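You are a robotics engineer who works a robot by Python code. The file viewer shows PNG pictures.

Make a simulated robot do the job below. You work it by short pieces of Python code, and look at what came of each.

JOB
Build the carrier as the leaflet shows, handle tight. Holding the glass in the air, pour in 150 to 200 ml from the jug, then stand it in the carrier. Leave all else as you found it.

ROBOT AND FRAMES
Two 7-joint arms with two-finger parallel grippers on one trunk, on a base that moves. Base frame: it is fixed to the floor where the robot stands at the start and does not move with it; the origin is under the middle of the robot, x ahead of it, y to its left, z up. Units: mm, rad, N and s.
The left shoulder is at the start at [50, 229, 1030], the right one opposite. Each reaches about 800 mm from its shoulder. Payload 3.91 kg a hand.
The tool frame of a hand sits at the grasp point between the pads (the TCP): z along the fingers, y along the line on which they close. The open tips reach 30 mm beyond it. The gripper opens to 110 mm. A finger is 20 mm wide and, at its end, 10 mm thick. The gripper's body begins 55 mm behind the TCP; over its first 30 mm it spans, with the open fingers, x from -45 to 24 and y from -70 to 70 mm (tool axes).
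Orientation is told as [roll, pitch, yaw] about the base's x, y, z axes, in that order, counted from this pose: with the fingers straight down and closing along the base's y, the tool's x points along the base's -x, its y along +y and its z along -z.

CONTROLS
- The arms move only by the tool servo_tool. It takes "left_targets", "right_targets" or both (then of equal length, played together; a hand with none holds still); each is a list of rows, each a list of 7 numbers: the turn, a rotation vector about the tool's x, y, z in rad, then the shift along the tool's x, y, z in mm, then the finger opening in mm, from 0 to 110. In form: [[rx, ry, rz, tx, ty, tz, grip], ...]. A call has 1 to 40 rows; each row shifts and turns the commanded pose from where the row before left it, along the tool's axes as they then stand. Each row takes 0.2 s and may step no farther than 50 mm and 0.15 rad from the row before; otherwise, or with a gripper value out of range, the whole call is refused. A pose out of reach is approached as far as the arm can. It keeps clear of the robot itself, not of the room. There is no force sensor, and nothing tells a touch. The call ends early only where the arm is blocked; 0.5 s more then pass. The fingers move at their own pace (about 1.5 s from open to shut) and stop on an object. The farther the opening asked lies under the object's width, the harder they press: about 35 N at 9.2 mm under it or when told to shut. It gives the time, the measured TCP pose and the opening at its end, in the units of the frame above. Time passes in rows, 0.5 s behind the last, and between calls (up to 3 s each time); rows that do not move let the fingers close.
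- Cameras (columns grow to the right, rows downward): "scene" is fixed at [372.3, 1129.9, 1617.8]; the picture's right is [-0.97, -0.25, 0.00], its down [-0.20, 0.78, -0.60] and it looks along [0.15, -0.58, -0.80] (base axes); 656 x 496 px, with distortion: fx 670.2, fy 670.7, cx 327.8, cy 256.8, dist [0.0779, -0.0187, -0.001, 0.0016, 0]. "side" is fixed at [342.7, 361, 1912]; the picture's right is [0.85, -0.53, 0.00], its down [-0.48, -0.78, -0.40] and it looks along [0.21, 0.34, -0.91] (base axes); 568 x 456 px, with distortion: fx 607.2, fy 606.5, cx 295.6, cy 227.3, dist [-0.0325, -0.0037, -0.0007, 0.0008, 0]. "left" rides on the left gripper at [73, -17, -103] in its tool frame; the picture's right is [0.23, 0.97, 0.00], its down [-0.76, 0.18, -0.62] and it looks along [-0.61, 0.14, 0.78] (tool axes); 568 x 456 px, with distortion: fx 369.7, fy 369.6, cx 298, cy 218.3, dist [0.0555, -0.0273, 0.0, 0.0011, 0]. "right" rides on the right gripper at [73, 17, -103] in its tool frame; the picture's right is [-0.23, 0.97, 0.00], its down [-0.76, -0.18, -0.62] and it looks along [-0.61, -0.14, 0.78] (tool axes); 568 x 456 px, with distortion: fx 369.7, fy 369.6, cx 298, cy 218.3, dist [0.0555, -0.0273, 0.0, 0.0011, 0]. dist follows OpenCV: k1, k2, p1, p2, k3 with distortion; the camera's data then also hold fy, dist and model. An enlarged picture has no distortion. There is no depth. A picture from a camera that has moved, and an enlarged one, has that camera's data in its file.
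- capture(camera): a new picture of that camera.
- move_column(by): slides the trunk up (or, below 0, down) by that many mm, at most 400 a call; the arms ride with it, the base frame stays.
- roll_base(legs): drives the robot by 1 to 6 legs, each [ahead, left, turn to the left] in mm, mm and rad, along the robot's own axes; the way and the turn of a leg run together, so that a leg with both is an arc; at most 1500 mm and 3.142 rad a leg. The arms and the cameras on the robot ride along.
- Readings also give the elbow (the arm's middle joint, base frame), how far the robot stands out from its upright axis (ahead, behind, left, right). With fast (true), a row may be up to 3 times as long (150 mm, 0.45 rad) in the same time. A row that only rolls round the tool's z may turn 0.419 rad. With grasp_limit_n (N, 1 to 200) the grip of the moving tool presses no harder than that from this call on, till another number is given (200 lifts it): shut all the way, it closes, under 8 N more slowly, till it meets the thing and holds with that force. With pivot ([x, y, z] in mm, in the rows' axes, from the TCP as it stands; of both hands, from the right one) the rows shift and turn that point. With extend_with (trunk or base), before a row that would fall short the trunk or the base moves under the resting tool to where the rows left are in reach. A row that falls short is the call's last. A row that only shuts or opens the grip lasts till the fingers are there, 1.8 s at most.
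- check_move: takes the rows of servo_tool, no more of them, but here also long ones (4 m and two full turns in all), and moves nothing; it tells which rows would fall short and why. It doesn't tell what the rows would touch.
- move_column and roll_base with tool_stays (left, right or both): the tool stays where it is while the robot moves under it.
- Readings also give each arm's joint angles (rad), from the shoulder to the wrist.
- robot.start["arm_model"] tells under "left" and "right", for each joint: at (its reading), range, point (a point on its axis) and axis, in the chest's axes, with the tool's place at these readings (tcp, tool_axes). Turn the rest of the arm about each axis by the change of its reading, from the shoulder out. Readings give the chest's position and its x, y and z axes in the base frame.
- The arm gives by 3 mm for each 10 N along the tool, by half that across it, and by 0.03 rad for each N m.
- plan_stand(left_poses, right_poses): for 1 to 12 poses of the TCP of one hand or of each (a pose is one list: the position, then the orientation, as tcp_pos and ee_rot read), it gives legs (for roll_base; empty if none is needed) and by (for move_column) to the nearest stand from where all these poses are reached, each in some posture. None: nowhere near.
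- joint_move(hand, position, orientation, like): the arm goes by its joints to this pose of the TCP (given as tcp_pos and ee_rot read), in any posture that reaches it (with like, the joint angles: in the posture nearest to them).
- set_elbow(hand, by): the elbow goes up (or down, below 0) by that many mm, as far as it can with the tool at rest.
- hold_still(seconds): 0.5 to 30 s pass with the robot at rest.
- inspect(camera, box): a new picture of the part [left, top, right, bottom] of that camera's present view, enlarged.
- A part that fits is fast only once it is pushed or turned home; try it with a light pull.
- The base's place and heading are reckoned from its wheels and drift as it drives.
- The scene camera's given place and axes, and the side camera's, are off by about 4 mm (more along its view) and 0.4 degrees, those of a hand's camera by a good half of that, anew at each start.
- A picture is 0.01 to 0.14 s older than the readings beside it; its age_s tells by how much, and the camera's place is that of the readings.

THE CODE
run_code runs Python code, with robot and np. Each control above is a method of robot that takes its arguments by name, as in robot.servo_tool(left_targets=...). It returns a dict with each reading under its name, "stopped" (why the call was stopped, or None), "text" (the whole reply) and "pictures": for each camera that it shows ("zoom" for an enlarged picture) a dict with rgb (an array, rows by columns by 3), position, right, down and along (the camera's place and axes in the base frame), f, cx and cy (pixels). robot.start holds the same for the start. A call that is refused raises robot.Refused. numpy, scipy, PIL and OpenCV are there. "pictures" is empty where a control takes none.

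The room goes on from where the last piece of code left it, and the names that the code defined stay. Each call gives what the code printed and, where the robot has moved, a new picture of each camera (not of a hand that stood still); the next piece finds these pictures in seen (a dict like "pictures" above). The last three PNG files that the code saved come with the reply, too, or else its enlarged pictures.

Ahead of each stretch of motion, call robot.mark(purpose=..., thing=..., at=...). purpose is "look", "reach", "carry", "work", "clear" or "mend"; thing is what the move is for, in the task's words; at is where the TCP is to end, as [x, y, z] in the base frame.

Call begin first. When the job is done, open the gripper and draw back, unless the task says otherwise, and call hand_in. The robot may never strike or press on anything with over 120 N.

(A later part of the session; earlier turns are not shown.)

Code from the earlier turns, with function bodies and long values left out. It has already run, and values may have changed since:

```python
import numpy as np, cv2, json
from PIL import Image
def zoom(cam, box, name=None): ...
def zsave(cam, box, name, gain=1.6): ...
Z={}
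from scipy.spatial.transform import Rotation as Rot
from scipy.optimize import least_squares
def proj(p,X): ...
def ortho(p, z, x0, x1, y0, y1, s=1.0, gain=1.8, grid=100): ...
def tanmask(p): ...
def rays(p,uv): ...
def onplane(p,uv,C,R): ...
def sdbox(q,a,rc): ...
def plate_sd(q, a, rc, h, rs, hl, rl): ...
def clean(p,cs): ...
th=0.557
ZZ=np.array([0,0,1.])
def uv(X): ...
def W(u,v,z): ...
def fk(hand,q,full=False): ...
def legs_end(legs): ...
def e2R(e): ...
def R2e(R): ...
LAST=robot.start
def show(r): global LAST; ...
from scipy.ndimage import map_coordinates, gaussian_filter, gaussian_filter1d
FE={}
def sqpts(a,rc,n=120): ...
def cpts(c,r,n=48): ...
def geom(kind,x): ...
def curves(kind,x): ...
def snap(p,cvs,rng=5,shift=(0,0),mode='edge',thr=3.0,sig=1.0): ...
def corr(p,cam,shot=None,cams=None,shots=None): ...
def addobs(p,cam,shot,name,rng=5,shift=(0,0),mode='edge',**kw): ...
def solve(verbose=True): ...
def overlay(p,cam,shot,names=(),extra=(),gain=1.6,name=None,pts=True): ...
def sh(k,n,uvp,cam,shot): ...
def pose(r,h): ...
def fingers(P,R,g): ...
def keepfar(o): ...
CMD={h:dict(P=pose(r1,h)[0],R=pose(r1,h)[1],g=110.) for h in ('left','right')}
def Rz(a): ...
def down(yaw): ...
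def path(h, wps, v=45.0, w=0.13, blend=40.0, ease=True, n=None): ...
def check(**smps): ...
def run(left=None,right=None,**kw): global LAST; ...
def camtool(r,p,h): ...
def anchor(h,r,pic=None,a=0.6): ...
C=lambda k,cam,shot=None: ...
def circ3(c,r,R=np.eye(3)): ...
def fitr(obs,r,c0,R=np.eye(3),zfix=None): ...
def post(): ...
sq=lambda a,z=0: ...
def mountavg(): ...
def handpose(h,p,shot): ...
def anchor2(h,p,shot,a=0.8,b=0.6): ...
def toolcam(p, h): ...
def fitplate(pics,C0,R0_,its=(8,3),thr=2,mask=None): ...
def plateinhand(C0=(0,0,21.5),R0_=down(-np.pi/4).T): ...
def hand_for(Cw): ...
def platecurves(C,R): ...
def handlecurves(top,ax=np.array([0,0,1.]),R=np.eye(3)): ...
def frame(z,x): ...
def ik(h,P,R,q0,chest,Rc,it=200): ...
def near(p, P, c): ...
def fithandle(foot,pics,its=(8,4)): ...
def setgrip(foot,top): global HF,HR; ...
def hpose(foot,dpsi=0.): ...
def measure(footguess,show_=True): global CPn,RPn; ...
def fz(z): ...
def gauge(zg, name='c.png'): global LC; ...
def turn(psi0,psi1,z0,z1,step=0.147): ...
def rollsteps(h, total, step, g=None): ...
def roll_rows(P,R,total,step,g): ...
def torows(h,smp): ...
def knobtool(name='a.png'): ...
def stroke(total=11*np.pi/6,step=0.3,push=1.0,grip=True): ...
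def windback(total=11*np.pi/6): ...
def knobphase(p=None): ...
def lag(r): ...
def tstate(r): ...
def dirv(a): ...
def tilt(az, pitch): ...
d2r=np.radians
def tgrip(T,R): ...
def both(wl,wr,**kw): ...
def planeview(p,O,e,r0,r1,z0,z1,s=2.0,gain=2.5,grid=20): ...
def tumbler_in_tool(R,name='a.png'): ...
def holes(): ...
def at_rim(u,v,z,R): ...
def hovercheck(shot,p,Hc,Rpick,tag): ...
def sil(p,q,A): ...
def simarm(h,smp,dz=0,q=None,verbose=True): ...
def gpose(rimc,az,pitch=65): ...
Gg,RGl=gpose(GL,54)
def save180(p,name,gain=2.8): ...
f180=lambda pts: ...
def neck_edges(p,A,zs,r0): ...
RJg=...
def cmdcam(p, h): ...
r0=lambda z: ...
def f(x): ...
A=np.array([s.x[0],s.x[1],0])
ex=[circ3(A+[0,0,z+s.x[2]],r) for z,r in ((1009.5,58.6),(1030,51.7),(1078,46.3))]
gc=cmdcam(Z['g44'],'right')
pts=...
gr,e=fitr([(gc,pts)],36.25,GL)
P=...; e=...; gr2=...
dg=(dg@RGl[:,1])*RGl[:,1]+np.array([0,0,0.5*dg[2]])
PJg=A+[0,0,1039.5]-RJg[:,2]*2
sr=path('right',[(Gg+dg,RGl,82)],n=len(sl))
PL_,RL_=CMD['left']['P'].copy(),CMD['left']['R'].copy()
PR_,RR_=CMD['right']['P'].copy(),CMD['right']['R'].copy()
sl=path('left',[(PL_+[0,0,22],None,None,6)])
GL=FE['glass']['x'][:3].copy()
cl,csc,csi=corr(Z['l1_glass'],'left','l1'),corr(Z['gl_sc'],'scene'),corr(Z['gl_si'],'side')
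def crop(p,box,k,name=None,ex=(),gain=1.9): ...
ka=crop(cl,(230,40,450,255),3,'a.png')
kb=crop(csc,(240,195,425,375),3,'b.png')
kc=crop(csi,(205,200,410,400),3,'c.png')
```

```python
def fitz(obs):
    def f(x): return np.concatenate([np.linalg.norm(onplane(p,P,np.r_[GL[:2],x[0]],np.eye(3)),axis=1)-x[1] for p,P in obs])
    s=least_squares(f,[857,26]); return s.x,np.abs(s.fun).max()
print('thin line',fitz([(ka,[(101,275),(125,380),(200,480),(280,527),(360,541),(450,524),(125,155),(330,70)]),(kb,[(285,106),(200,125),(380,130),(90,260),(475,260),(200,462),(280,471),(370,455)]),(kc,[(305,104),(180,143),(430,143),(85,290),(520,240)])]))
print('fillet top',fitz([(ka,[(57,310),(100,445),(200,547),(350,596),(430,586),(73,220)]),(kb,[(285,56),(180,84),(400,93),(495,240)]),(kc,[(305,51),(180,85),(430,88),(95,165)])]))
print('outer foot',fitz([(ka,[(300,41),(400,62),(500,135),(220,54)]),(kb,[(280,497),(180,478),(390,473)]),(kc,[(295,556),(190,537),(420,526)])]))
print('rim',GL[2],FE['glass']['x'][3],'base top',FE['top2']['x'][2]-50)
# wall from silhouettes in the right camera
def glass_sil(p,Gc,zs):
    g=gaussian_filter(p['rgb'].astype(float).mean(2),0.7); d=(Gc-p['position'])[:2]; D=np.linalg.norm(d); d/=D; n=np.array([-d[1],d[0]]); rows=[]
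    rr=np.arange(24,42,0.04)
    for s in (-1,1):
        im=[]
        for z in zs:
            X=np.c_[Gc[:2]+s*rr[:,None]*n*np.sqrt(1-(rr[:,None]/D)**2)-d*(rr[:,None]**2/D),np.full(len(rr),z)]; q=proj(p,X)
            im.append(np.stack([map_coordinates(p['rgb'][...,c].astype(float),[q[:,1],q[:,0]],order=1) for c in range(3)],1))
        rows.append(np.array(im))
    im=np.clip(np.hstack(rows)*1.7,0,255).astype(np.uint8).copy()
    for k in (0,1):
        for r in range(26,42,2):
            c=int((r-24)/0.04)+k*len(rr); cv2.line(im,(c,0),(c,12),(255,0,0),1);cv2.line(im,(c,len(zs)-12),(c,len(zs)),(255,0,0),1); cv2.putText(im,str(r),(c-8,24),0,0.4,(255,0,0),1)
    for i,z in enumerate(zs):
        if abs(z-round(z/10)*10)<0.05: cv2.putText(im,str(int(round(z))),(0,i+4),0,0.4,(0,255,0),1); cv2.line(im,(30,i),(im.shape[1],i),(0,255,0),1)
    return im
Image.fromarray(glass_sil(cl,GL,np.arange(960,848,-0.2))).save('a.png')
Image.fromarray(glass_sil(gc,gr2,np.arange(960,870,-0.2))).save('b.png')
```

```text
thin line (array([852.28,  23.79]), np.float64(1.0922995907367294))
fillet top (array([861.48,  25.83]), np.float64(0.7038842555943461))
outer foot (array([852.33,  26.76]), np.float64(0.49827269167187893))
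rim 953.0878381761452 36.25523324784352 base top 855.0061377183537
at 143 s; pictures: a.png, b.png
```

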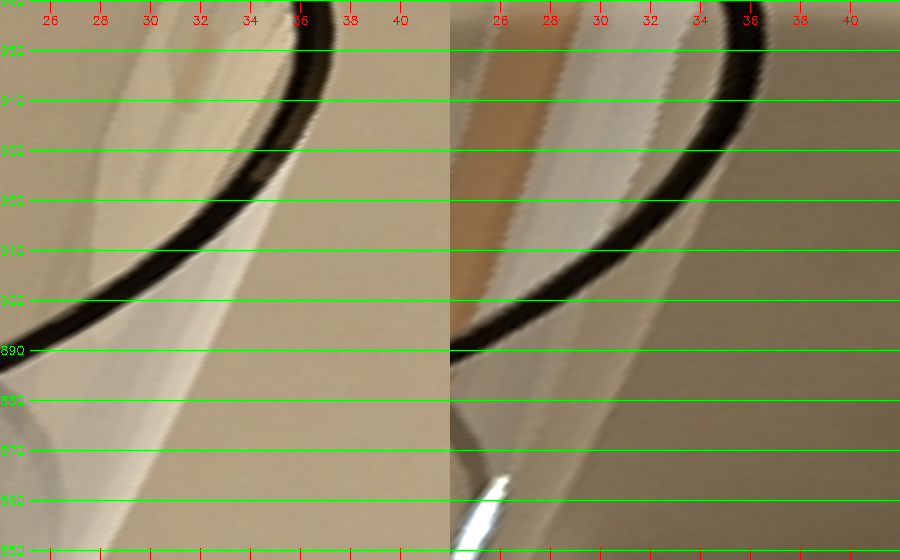

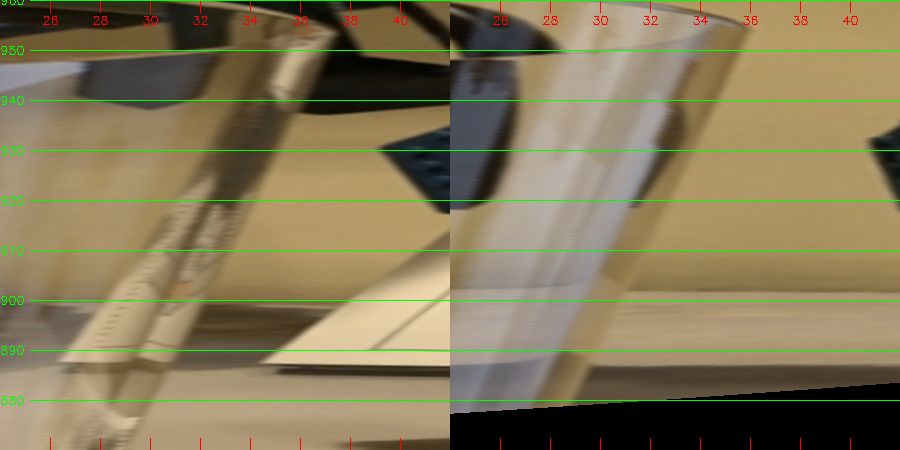

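```python
RJ0=Rz(th); A0=A+[0,0,1039.5]; Rjh=RJ0.T@RJg; Pjh=RJ0.T@(PJg-A0); TIP=np.array([81.,0,37])
def jugR(psi,tl): return Rz(th+d2r(psi))@Rot.from_euler('y',d2r(tl)).as_matrix()
def hand_by_neck(neck,psi,tl=0): R=jugR(psi,tl); return np.array(neck)+R@Pjh,R@Rjh
def hand_by_tip(tip,psi,tl): return hand_by_neck(np.array(tip)-jugR(psi,tl)@TIP,psi,tl)
def vol(d): h=max(91.8-d,0); r0=26.7; r1=r0+0.091*h; return np.pi*h*(r0*r0+r0*r1+r1*r1)/3000
GRIM=CMD['right']['R'].T@(gr2-CMD['right']['P']); GRIM[1]=0.0; print(GRIM)
def pourpose(tl,RIM,psi):
    h=np.interp(tl,[0,20,35,50,70,100],[87,60,42,28,22,20]); back=np.interp(tl,[0,10,20,50,100],[75,40,12,11,9])
    return hand_by_tip(RIM-dirv(d2r(psi))*back+ZZ*h,psi,tl)
def plan(RIM,psi):
    P0=CMD['left']['P']
    w=[hand_by_neck(W(1035,683,1092),-8)+(None,),hand_by_neck(W(965,635,1095),psi*0.5)+(None,),pourpose(0,RIM,psi)+(None,),pourpose(10,RIM,psi)+(None,),pourpose(20,RIM,psi)+(None,)]
    return path('left',w,v=25,w=0.085,blend=30)
for RIM,psi in ((W(815,400,1040),-120),(W(815,400,1040),-135),(W(800,390,1040),-150)):
    s=plan(RIM,psi); s2=[pourpose(t,RIM,psi)+(80,) for t in np.arange(26,101,6)]
    q=np.array(LAST['left_joint angles']); print('psi',psi,len(s))
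    for i,x in enumerate(s+s2):
        q=simarm('left',[x],q=q,verbose=(i%5==0 or i==len(s+s2)-1))
    sub=(s+s2)[1::2]; check(left=sub[:40])
```

```text
[-17.5    0.     4.43]
psi -120 31
left [ 1.34  0.7  -0.99  0.86 -0.2  -1.38  1.36] maxerr 0.0 elbow [ 697.18  502.9  1052.14] wrist [ 993.95  505.48 1100.69]
left [ 1.17  1.07 -0.91  1.45  0.07 -1.22  1.23] maxerr 0.0 elbow [ 606.52  579.69 1048.31] wrist [ 891.24  522.4  1126.28]
left [ 1.05  1.39 -0.89  1.69  0.37 -0.79  1.15] maxerr 0.0 elbow [ 519.92  615.81 1075.32] wrist [ 811.04  561.54 1127.65]
left [ 1.    1.61 -0.93  1.74  0.98 -0.29  0.66] maxerr 0.0 elbow [ 461.86  623.26 1107.64] wrist [ 761.43  605.69 1127.28]
left [ 1.24  1.66 -1.18  1.67  2.62 -0.43 -1.01] maxerr 0.0 elbow [ 445.86  623.08 1109.78] wrist [ 745.52  642.98 1125.27]
left [ 1.29  1.62 -1.22  1.56  2.86 -0.86 -1.32] maxerr 0.0 elbow [ 458.48  623.36 1104.82] wrist [ 755.77  664.21 1124.49]
left [ 1.3   1.73 -1.2   1.84  2.68 -0.68 -1.42] maxerr 0.0 elbow [ 425.24  621.5  1114.64] wrist [ 724.53  608.57 1140.96]
left [ 1.29  1.77 -1.12  1.98  2.33 -0.56 -1.53] maxerr 0.0 elbow [ 411.38  619.46 1120.45] wrist [ 705.51  575.64 1165.16]
left [ 1.22  1.84 -0.96  2.19  1.82 -0.46 -1.42] maxerr 0.0 elbow [ 394.29  615.37 1132.88] wrist [ 674.82  522.49 1188.66]
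left [ 1.19  1.87 -0.89  2.33  1.39 -0.42 -1.25] maxerr 0.0 elbow [ 385.45  612.52 1140.31] wrist [ 654.14  486.67 1189.34]
check: every row is in reach
psi -135 34
left [ 1.33  0.7  -0.99  0.86 -0.2  -1.38  1.36] maxerr 0.0 elbow [ 697.12  502.98 1052.13] wrist [ 993.87  505.48 1100.75]
left [ 1.18  1.07 -0.91  1.43  0.07 -1.2   1.22] maxerr 0.0 elbow [ 608.27  578.7  1048.33] wrist [ 893.65  524.55 1126.16]
left [ 1.06  1.37 -0.89  1.65  0.38 -0.77  1.13] maxerr 0.0 elbow [ 525.44  614.41 1073.11] wrist [ 817.37  566.83 1127.37]
left [ 1.05  1.57 -0.96  1.66  1.14 -0.29  0.47] maxerr 0.0 elbow [ 473.66  622.92 1100.53] wrist [ 773.09  617.79 1127.92]
left [ 1.07  1.56 -0.98  1.55  2.56 -0.48 -0.99] maxerr 0.0 elbow [ 474.07  622.89 1100.27] wrist [ 772.38  650.75 1126.13]
left [ 1.1   1.44 -0.95  1.37  2.73 -0.96 -1.24] maxerr 0.0 elbow [ 508.2   618.63 1084.27] wrist [ 801.45  671.84 1124.35]
left [ 1.11  1.42 -0.93  1.42  2.72 -1.12 -1.4 ] maxerr 0.0 elbow [ 512.23  617.84 1082.87] wrist [ 807.14  650.42 1131.89]
left [ 1.08  1.55 -0.91  1.66  2.64 -0.94 -1.66] maxerr 0.0 elbow [ 477.09  622.7  1100.24] wrist [ 773.38  616.66 1151.31]
left [ 1.11  1.66 -0.89  1.86  2.49 -0.74 -1.93] maxerr 0.0 elbow [ 447.16  622.85 1116.14] wrist [ 738.74  582.03 1177.38]
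left [ 1.15  1.79 -0.89  2.11  2.31 -0.49 -2.15] maxerr 0.0 elbow [ 408.51  617.92 1133.03] wrist [ 691.84  535.13 1190.51]
left [ 1.16  1.82 -0.9   2.16  2.26 -0.44 -2.2 ] maxerr 0.0 elbow [ 400.34  616.17 1136.2 ] wrist [ 682.06  525.36 1189.31]
check: every row is in reach
psi -150 37
left [ 1.33  0.7  -0.99  0.86 -0.2  -1.38  1.36] maxerr 0.0 elbow [ 697.06  503.05 1052.12] wrist [ 993.81  505.49 1100.79]
left [ 1.18  1.06 -0.91  1.42  0.07 -1.19  1.22] maxerr 0.0 elbow [ 609.65  577.91 1048.37] wrist [ 895.53  526.25 1126.07]
left [ 1.07  1.36 -0.89  1.62  0.39 -0.76  1.11] maxerr 0.0 elbow [ 529.83  613.22 1071.5 ] wrist [ 822.33  571.01 1127.14]
left [ 1.09  1.54 -0.99  1.61  1.28 -0.29  0.31] maxerr 0.0 elbow [ 479.44  622.53 1097.77] wrist [ 778.56  628.92 1128.15]
left [ 1.06  1.53 -0.95  1.5   2.53 -0.52 -0.98] maxerr 0.0 elbow [ 484.15  622.11 1095.07] wrist [ 781.19  656.69 1126.82]
left [ 1.1   1.38 -0.91  1.32  2.67 -0.97 -1.21] maxerr 0.0 elbow [ 523.47  615.18 1077.06] wrist [ 815.51  668.36 1125.21]
left [ 1.21  1.17 -0.91  1.1   2.65 -1.42 -1.29] maxerr 0.0 elbow [ 584.79  593.07 1062.53] wrist [ 872.26  656.85 1123.61]
left [ 1.11  1.33 -0.86  1.44  2.65 -1.28 -1.53] maxerr 0.0 elbow [ 537.8   611.13 1071.23] wrist [ 830.53  618.51 1139.7 ]
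left [ 1.07  1.42 -0.81  1.6   2.58 -1.13 -1.85] maxerr 0.0 elbow [ 511.64  617.96 1082.99] wrist [ 801.57  601.79 1161.19]
left [ 1.04  1.59 -0.78  1.84  2.58 -0.89 -2.24] maxerr 0.0 elbow [ 465.17  623.16 1108.55] wrist [ 751.47  572.87 1185.61]
left [ 1.1   1.77 -0.85  2.05  2.67 -0.65 -2.65] maxerr 0.0 elbow [ 418.24  619.4  1131.94] wrist [ 704.04  545.49 1189.3 ]
check: every row is in reach
at 143 s; pictures: scene, side
```

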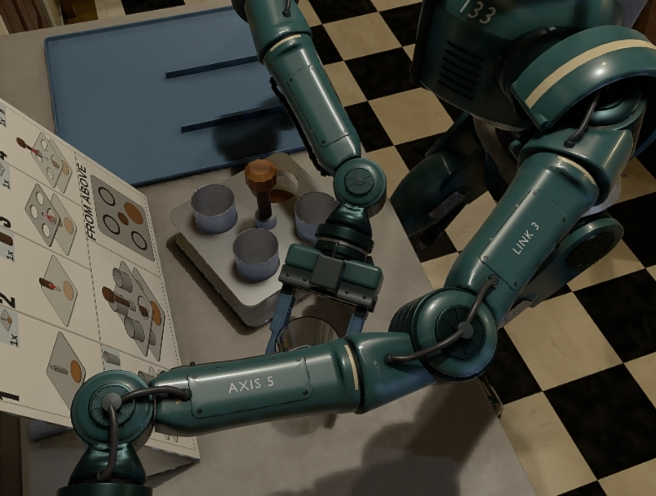

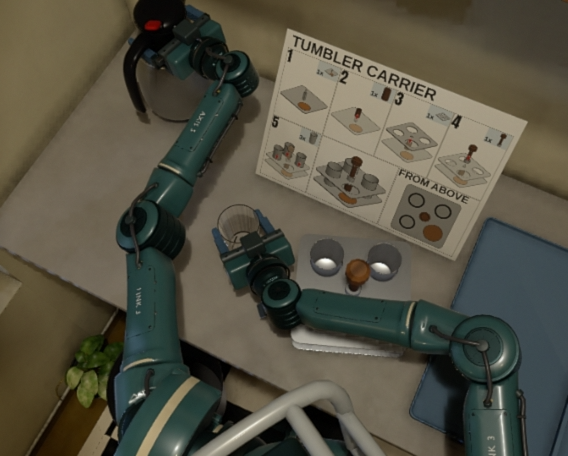

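```python
RIM=W(815,400,1040); PSI=-118
RGp=tilt(d2r(58),d2r(65)); PGp=RIM-RGp@GRIM
robot.mark(purpose='carry',thing='jug to the glass, glass lifted',at=[float(x) for x in pourpose(8,RIM,PSI)[0]])
w=[hand_by_neck(W(1035,683,1092),-8)+(None,),hand_by_neck(W(965,635,1095),PSI*0.5)+(None,),pourpose(4,RIM+dirv(d2r(PSI+180))*15,PSI+6)+(None,),pourpose(10,RIM,PSI)+(None,)]
sl=path('left',w,v=25,w=0.085,blend=30)
sr0=path('right',[(CMD['right']['P']+[0,0,25],None,None),(PGp,RGp,None)],v=14,blend=10)
k=len(sl)-len(sr0)-4; print(len(sl),len(sr0),k)
sr=[(CMD['right']['P'],CMD['right']['R'],64.)]*k+sr0+[sr0[-1]]*4
c=check(left=sl,right=sr)
if 'fall short' not in c['text']: r48=run(left=sl,right=sr)
```

```text
27 8 15
check: every row is in reach
left uv [ 873.59  512.91 1090.4 ] rot [0.58, -1.315, -0.753] grip 102.0 meas-cmd(uv) [ 0.82  0.2  -1.16] mrad [-4.7  -3.01  3.  ] q [1.372, 1.698, -1.279, 1.733, 2.759, -0.747, -1.339] elb [ 431.7   623.77 1103.8 ]
right uv [ 809.76  389.98 1024.2 ] rot [0.006, -1.136, 1.557] grip 70.7 meas-cmd(uv) [ 0.8  -0.35 -1.81] mrad [ 1.56  2.52 -6.85] q [1.881, -0.251, -1.794, 1.541, -2.475, 0.686, -1.653] elb [ 742.75  -49.42 1179.1 ]
clock 149.0 chest [303.2, 287.6, 1095.2] rows 27
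at 149 s; pictures: scene, right, left, side
```

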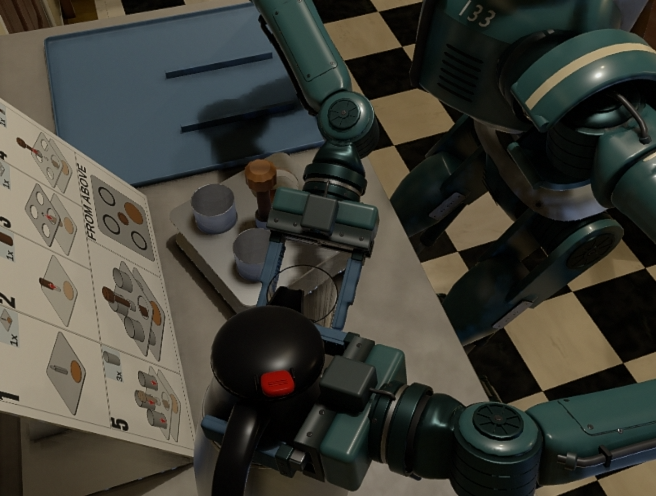

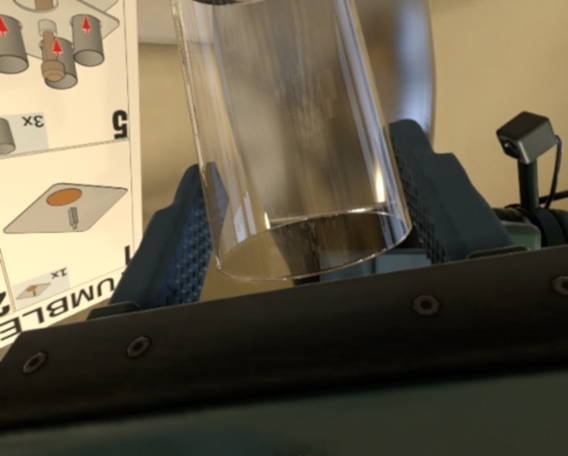

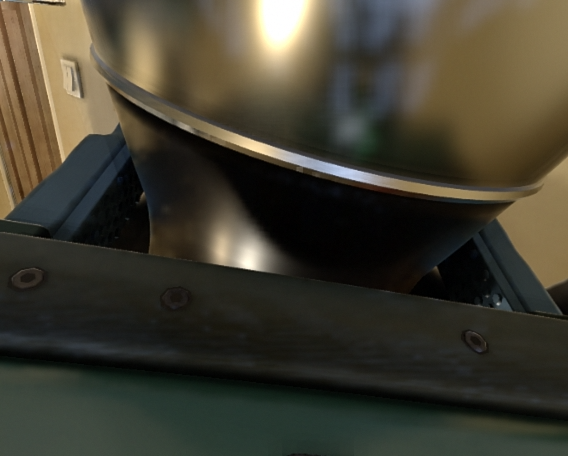

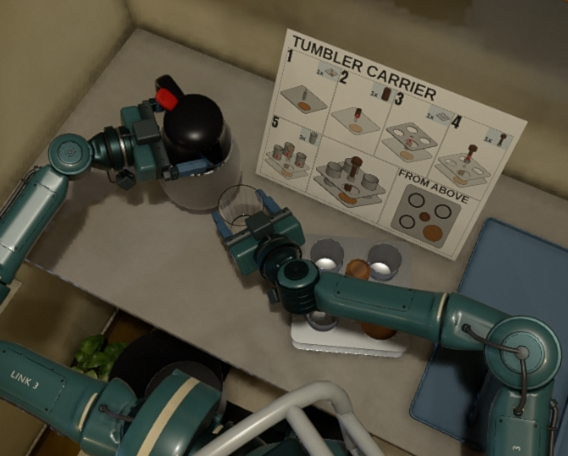

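```python
def jugmodel(P=None,R=None):
    P=CMD['left']['P'] if P is None else P; R=CMD['left']['R'] if R is None else R
    Rj=R@Rjh.T; O=P-Rj@Pjh
    return O,Rj,[circ3(O+Rj@[0,0,z],r,Rj) for z,r in ((38.5,46.3),(-31,59))]+[circ3(O+Rj@TIP,1.5,Rj)]
def glassrim(): return CMD['right']['P']+CMD['right']['R']@GRIM
Z['s48']=zoom('scene',[200,250,360,410]);Z['d48']=zoom('side',[145,70,285,240]);Z['d48b']=zoom('side',[170,130,265,205])
O,Rj,ex=jugmodel(); ex=ex+[circ3(glassrim(),36.25)]
overlay(Z['s48'],'scene',None,[],ex,name='a.png',gain=3.5);overlay(Z['d48'],'side',None,[],ex,name='b.png',gain=3.5)
Image.fromarray(np.clip(255*(Z['d48b']['rgb']/255*3)**0.6,0,255).astype(np.uint8)).save('c.png')
```

```text
at 149 s; pictures: a.png, b.png, c.png
```

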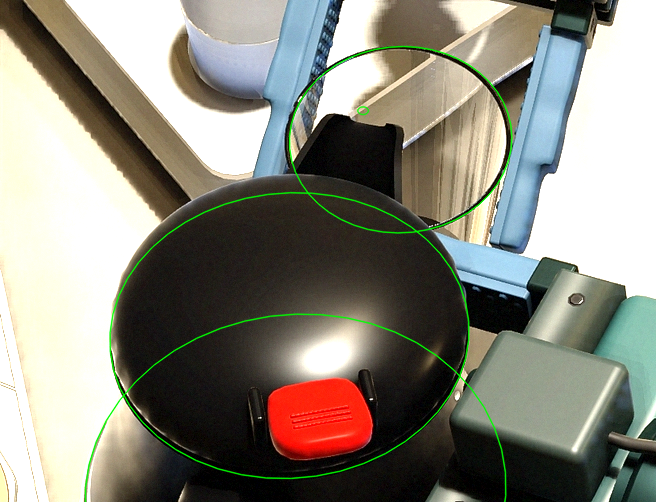

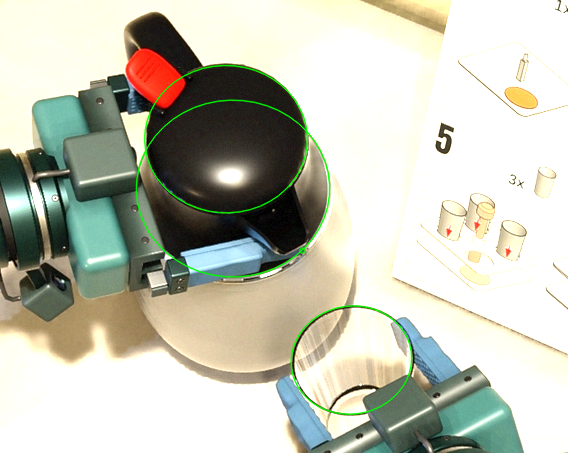

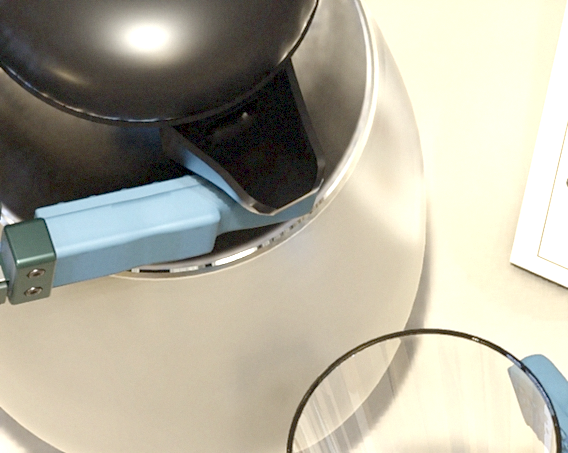

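```python
TIP=np.array([78.5,0,37]); TL=10
robot.mark(purpose='work',thing='pour from the jug into the glass',at=[float(x) for x in pourpose(70,RIM,PSI)[0]])
def tiltto(t,rate=3.0):
    global TL
    N=max(1,int(np.ceil(abs(t-TL)/rate))); 
    if N>=3: inc=np.ones(N+1); inc[0]=inc[-1]=0.5
    else: inc=np.ones(N)
    ts=TL+(t-TL)*np.cumsum(inc)/inc.sum()
    s=[pourpose(x,RIM,PSI)+(80.,) for x in ts]
    r=robot.servo_tool(left_targets=torows('left',s)); P,R,g=s[-1]; CMD['left']=dict(P=P,R=R,g=g); TL=t
    global LAST; LAST=r
    if r['stopped']: print('STOPPED',r['text'])
    return r
def lookpour(tag=''):
    a=zoom('right',[150,0,450,290]); b=zoom('side',[185,140,305,250])
    Image.fromarray(np.clip(a['rgb'][::-1,::-1]*1.6,0,255).astype(np.uint8)).save('a.png'); Image.fromarray(np.clip(255*(b['rgb']/255*2)**0.8,0,255).astype(np.uint8)).save('b.png'); return a,b
r=tiltto(30,2.5); print(r['clock'],r['left_grip_width'],uv(pose(r,'left')[0]-CMD['left']['P']))
a30,b30=lookpour()
```

```text
151.2 102.0 [-0.08 -0.82  0.04]
at 151 s; pictures: scene, left, side, a.png, b.png
```

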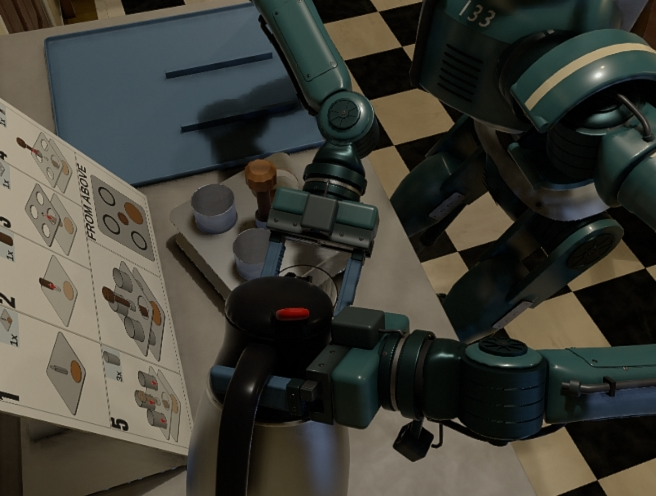

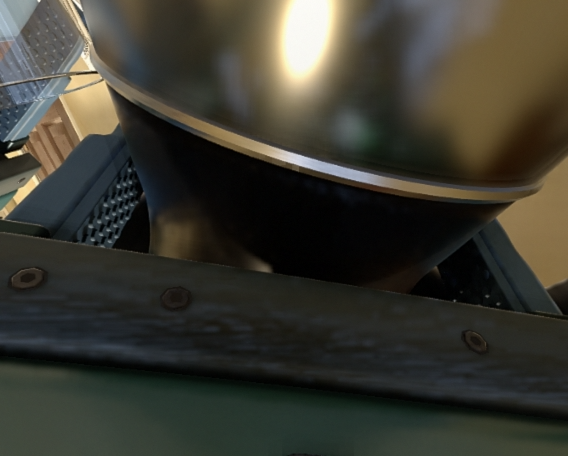

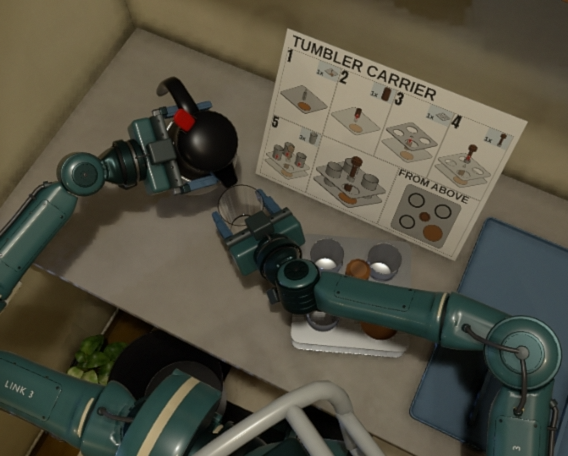

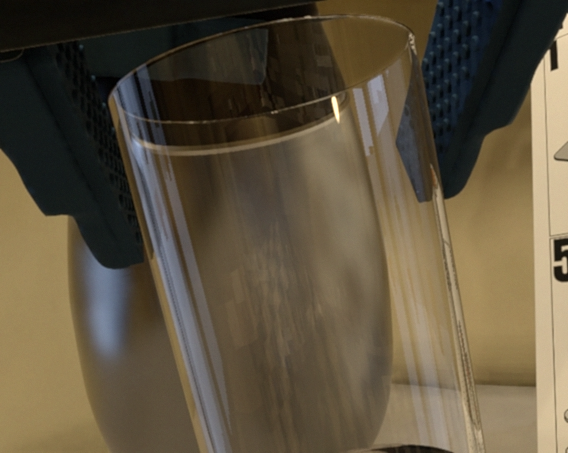

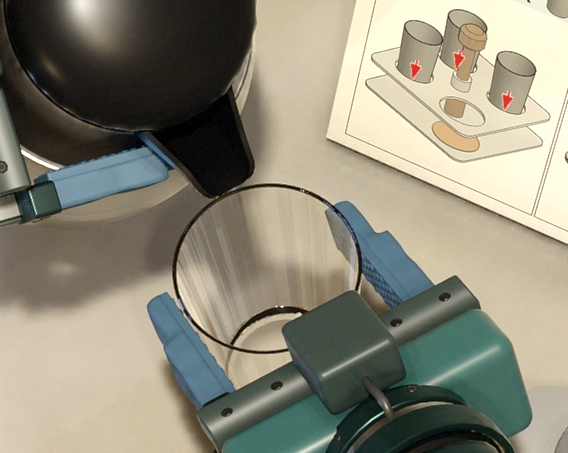

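```python
def grab():
    b=zoom('side',[185,140,305,250]); return b
def feat(b):
    im=gaussian_filter(b['rgb'].astype(float),(1.5,1.5,0)); return im
MASK=np.zeros((453,568),np.uint8); cv2.fillPoly(MASK,[np.array([(215,245),(290,240),(320,280),(283,318),(283,345),(240,345),(215,310)],np.int32)],1); MASK=MASK>0
def change(f1,f2):
    k=f2[MASK].mean()/f1[MASK].mean(); d=np.abs(f2/k-f1).max(2)[MASK]; return round(float(np.percentile(d,98)),1),round(float(d.mean()),1),round(float(k),3)
fprev=feat(b30); print('noise',change(fprev,feat(grab())))
def creep(upto,step=4,thr=14):
    global fprev
    while TL<upto:
        r=tiltto(min(TL+step,upto),2.0); f=feat(grab()); c=change(fprev,f); fprev=f
        print('tilt',TL,'clock',r['clock'],'grip',r['left_grip_width'],'change',c)
        if c[0]>thr: return True
    return False
hit=creep(38)
a,b=lookpour()
if hit: tiltto(TL-6,3)
```

```text
noise (0.9, 0.4, 1.0)
tilt 34 clock 152.0 grip 102.0 change (4.1, 1.3, 0.993)
tilt 38 clock 152.8 grip 102.0 change (5.1, 1.3, 0.993)
at 153 s; pictures: scene, left, side, a.png, b.png
```

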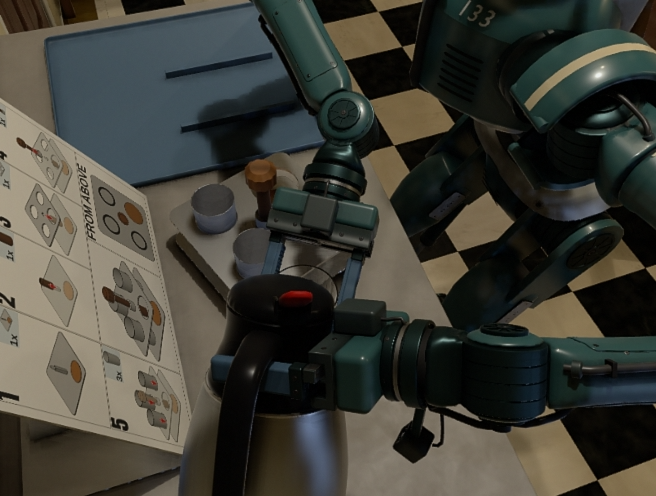

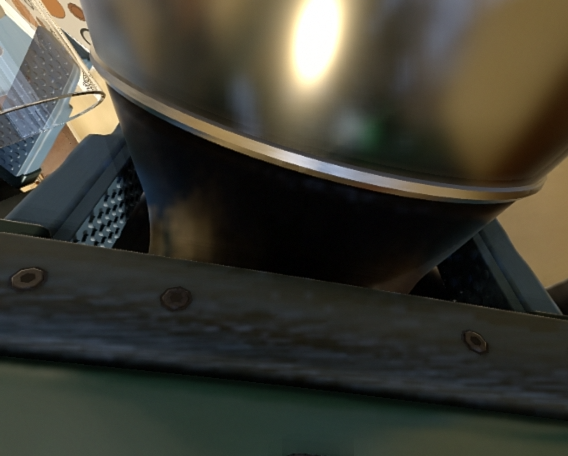

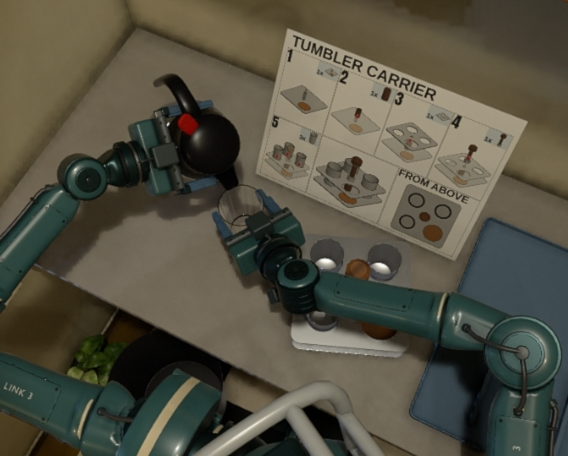

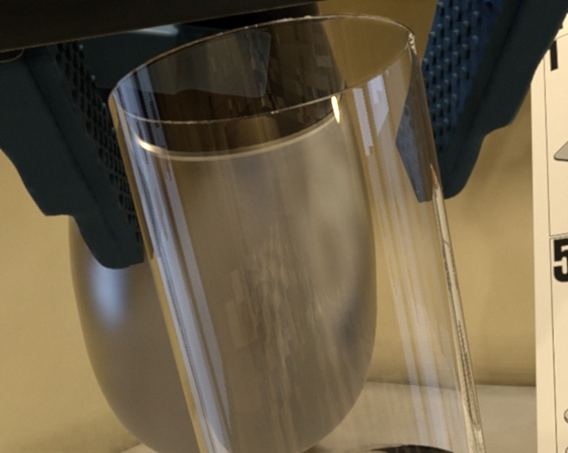

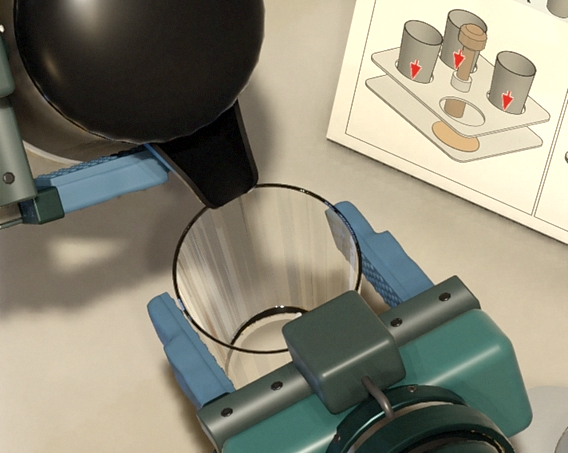

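```python
hit=creep(50,thr=10)
a,b=lookpour()
if hit: tiltto(TL-6,3)
```

```text
tilt 42 clock 153.6 grip 102.0 change (4.4, 1.2, 0.992)
tilt 46 clock 154.3 grip 102.0 change (2.6, 0.9, 0.995)
tilt 50 clock 155.0 grip 102.0 change (4.9, 1.4, 0.986)
at 155 s; pictures: scene, left, side, a.png, b.png
```

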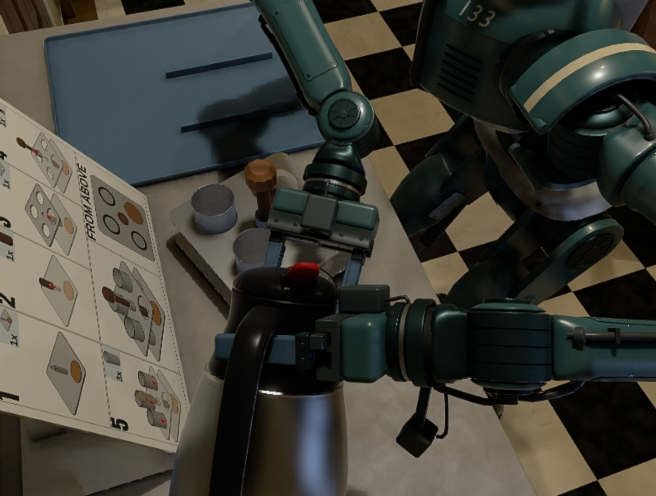

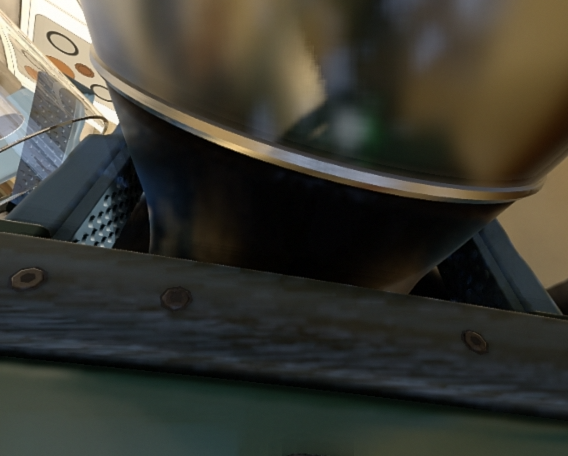

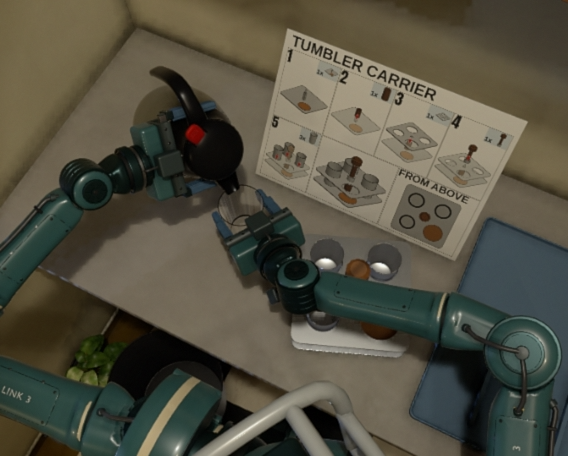

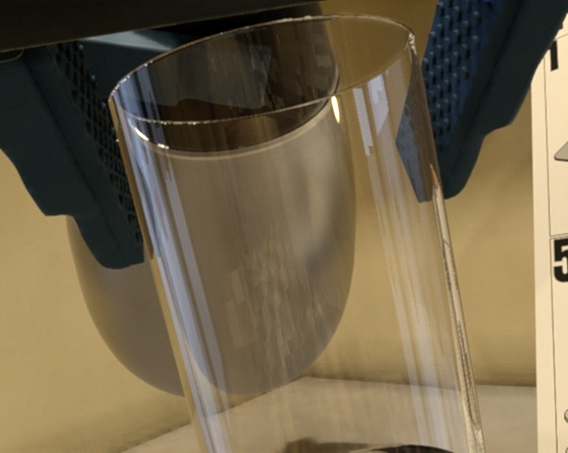

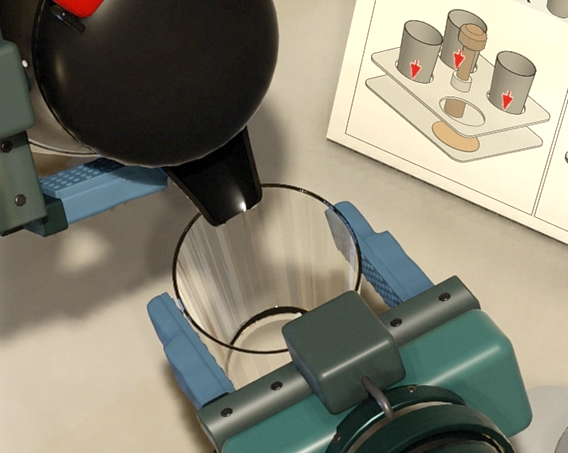

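```python
MASK[:250]=False
hit=creep(62,thr=10)
a,b=lookpour()
if hit: tiltto(TL-6,3)
```

```text
tilt 54 clock 155.9 grip 102.0 change (3.6, 1.0, 0.992)
tilt 58 clock 156.6 grip 102.0 change (3.8, 0.9, 0.998)
tilt 62 clock 157.5 grip 102.0 change (5.1, 1.3, 0.988)
at 157 s; pictures: scene, left, side, a.png, b.png
```

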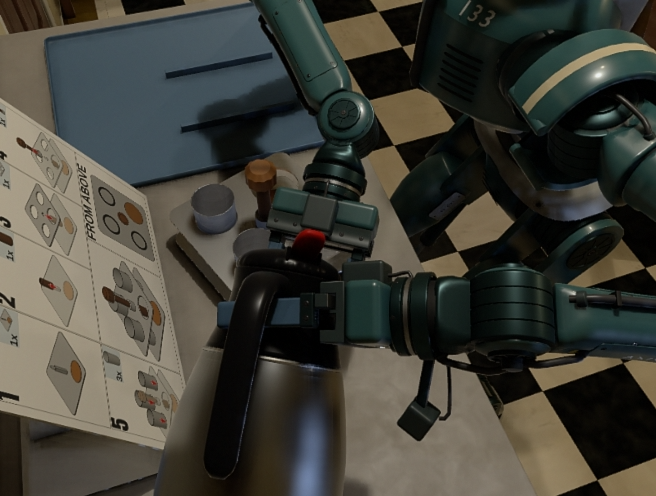

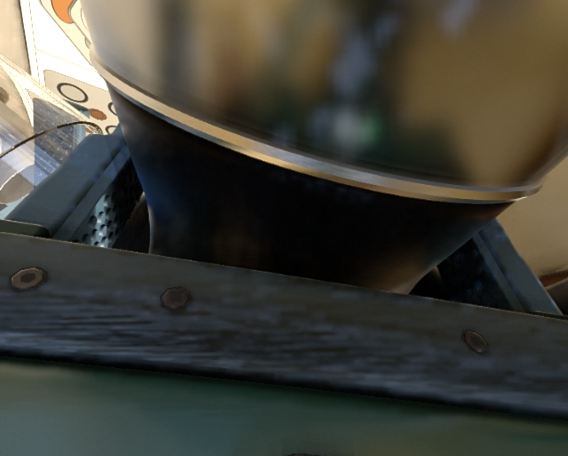

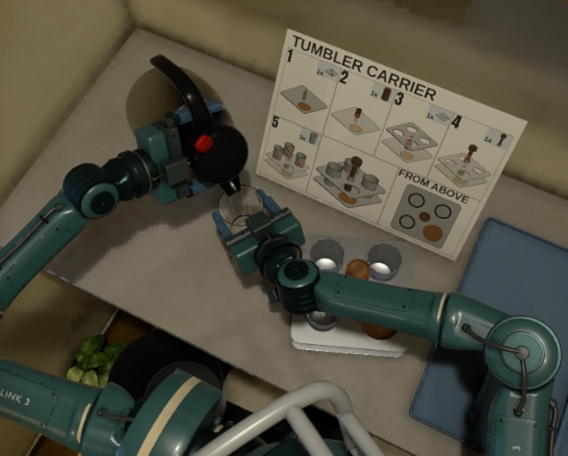

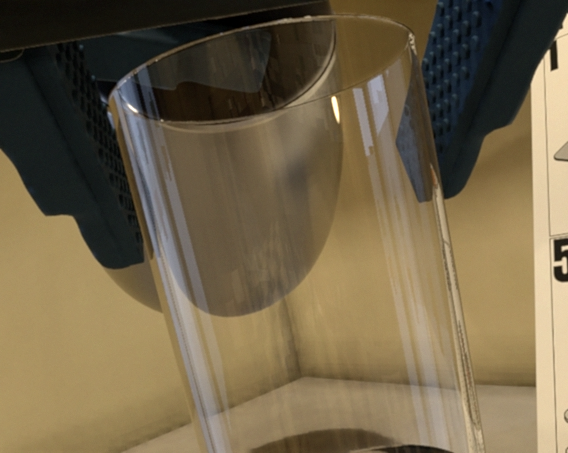

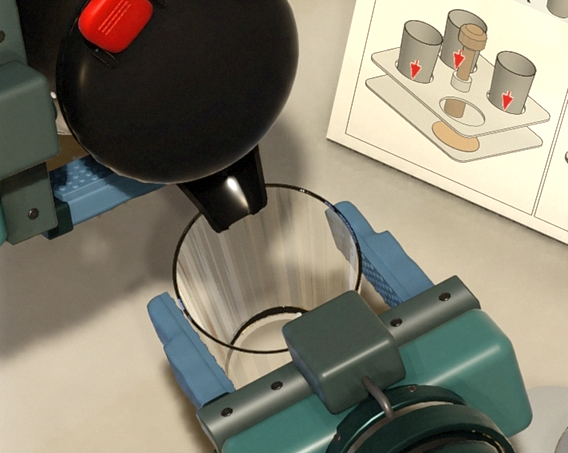

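```python
hit=creep(74,thr=10)
a,b=lookpour()
if hit: tiltto(TL-6,3)
```

```text
tilt 66 clock 158.3 grip 102.0 change (6.9, 1.1, 0.99)
tilt 70 clock 159.0 grip 102.0 change (11.2, 1.8, 0.985)
at 160 s; pictures: scene, side, a.png, b.png
```

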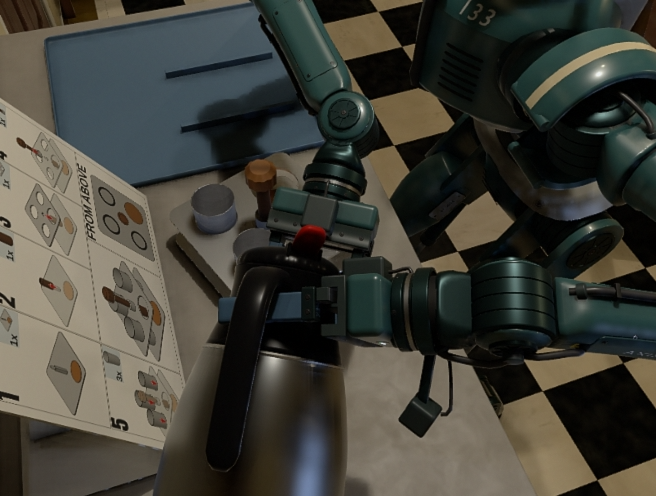

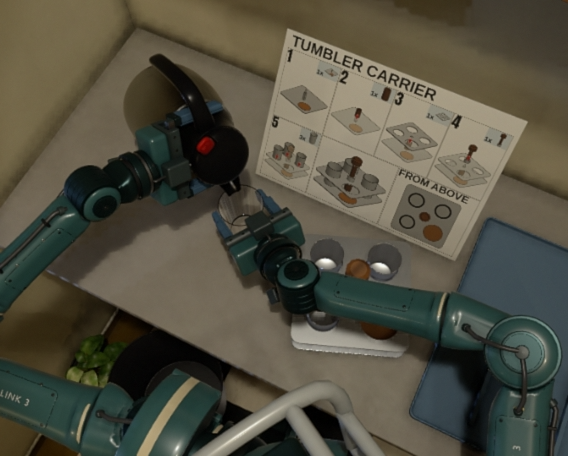

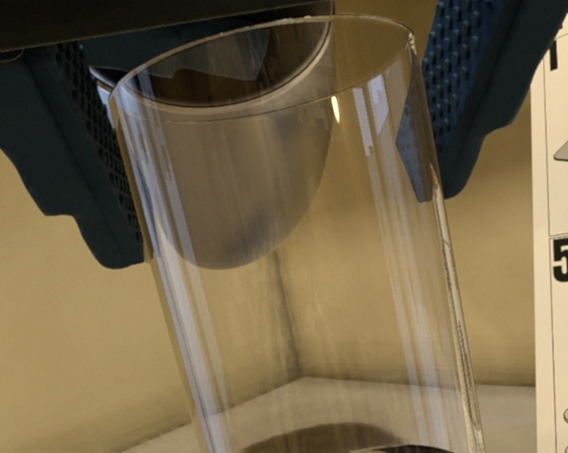

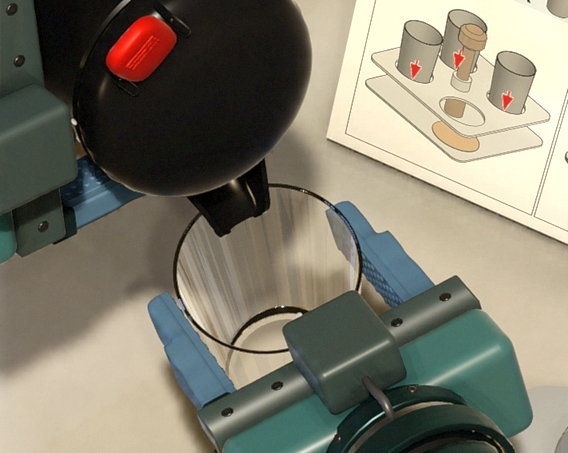

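```python
zz=np.arange(858,1078,2.); rin=np.interp(zz,[858,875,900,950,1007,1045,1078],[68,73,74,70,57,44,43])
xs=np.arange(-75,75,0.5)
def held(t,lipx=78.5,lipz=1076.5):
    t=d2r(t); v=0
    for z,r in zip(zz,rin):
        m=(np.abs(xs)<r)&(-(xs-lipx)*np.sin(t)+(z-lipz)*np.cos(t)<0); v+=(2*np.sqrt(r*r-xs[m]**2)).sum()*0.5*2
    return v/1000
print([(t,round(held(t)),round(held(t,44,1052))) for t in (40,50,60,66,70,74,78,82,86,90,95)])
MR_=np.zeros((453,568),np.uint8); cv2.fillPoly(MR_,[np.array([(215,290),(410,270),(440,400),(240,415)],np.int32)],1); MR_=MR_[::-1,::-1]>0
def grabr(): return feat(zoom('right',[150,0,450,290]))
def changer(f1,f2):
    k=f2[MR_].mean()/f1[MR_].mean(); d=np.abs(f2/k-f1).max(2)[MR_]; return round(float(np.percentile(d,98)),1),round(float(d.mean()),1),round(float(k),3)
fprev=feat(b); rprev=feat(a)
def creep(ts,thr=18,thr2=9):
    global fprev,rprev
    for t in ts:
        r=tiltto(t,2.5); g=grabr(); c2=changer(rprev,g); rprev=g
        if c2[0]>thr2: print('tilt',TL,'right change',c2); return True
        f=feat(grab()); c=change(fprev,f); fprev=f
        print('tilt',TL,'clock',r['clock'],'grip',r['left_grip_width'],'change',c,c2)
        if c[0]>thr: return True
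    return False
hit=creep([74,78,81])
a,b=lookpour()
if hit: tiltto(TL-6,3)
```

```text
[(40, 2224, 2268), (50, 1858, 2052), (60, 1257, 1676), (66, 871, 1372), (70, 639, 1169), (74, 432, 971), (78, 255, 783), (82, 115, 605), (86, 21, 440), (90, 0, 294), (95, 0, 131)]
tilt 74 clock 161.3 grip 102.0 change (11.0, 1.8, 0.982) (1.3, 0.5, 1.025)
tilt 78 clock 162.2 grip 102.0 change (13.5, 2.2, 0.977) (1.1, 0.5, 0.968)
tilt 81 clock 163.2 grip 102.0 change (36.1, 8.6, 1.098) (1.2, 0.5, 1.015)
at 167 s; pictures: scene, left, side, a.png, b.png
```

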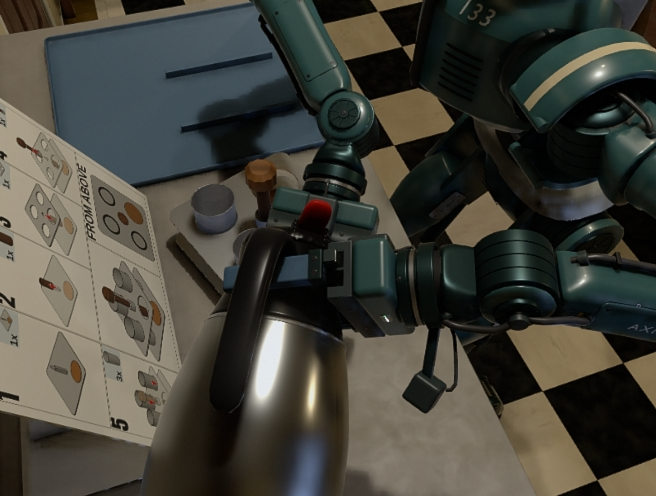

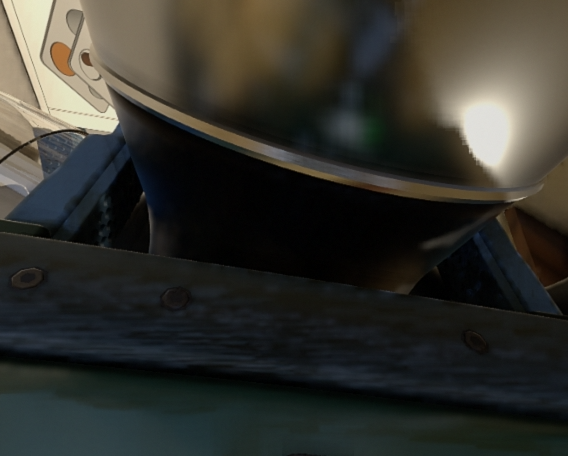

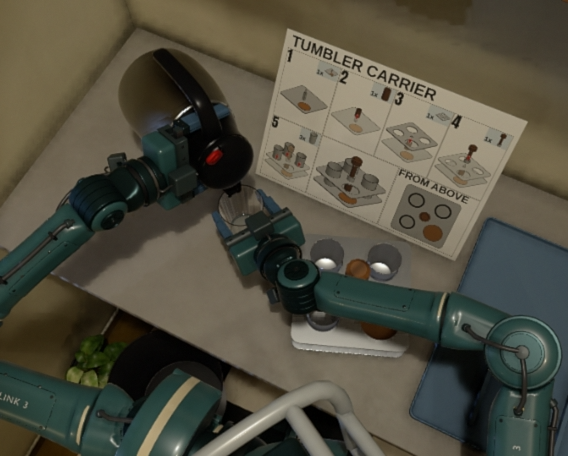

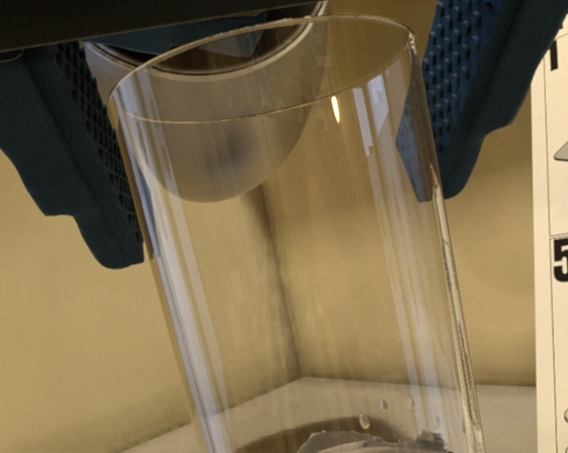

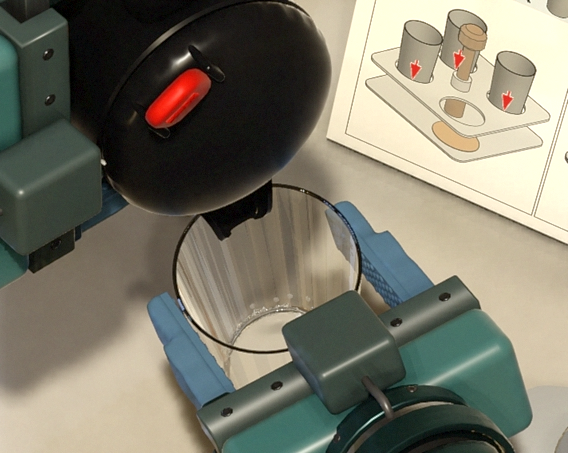

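```python
def glassview(p,z0=-105,z1=12,s=5,gain=1.7,name=None):
    # right camera picture rectified on the upright plane through the glass's axis; rows are mm under the rim
    c=cmdcam(p,'right'); G=glassrim(); d=(G-c['position']); d[2]=0; d/=np.linalg.norm(d); e=np.cross(d,ZZ)
    O=np.r_[G[:2],G[2]]; return planeview(c,O,e,-45,45,z0,z1,s=s,gain=gain,grid=0)
a=zoom('right',[150,0,450,290]); b=zoom('side',[205,175,280,235])
im=glassview(a); Image.fromarray(im).save('a.png'); Image.fromarray(np.clip(255*(b['rgb']/255*1.7)**0.9,0,255).astype(np.uint8)).save('b.png')
c=zoom('right',[170,0,370,90]);Image.fromarray(np.clip(c['rgb'][::-1,::-1]*1.8,0,255).astype(np.uint8)).save('c.png')
print(uv(cmdcam(a,'right')['position']-glassrim()))
```

```text
[ -85.41 -106.24  -39.  ]
at 167 s; pictures: a.png, b.png, c.png
```

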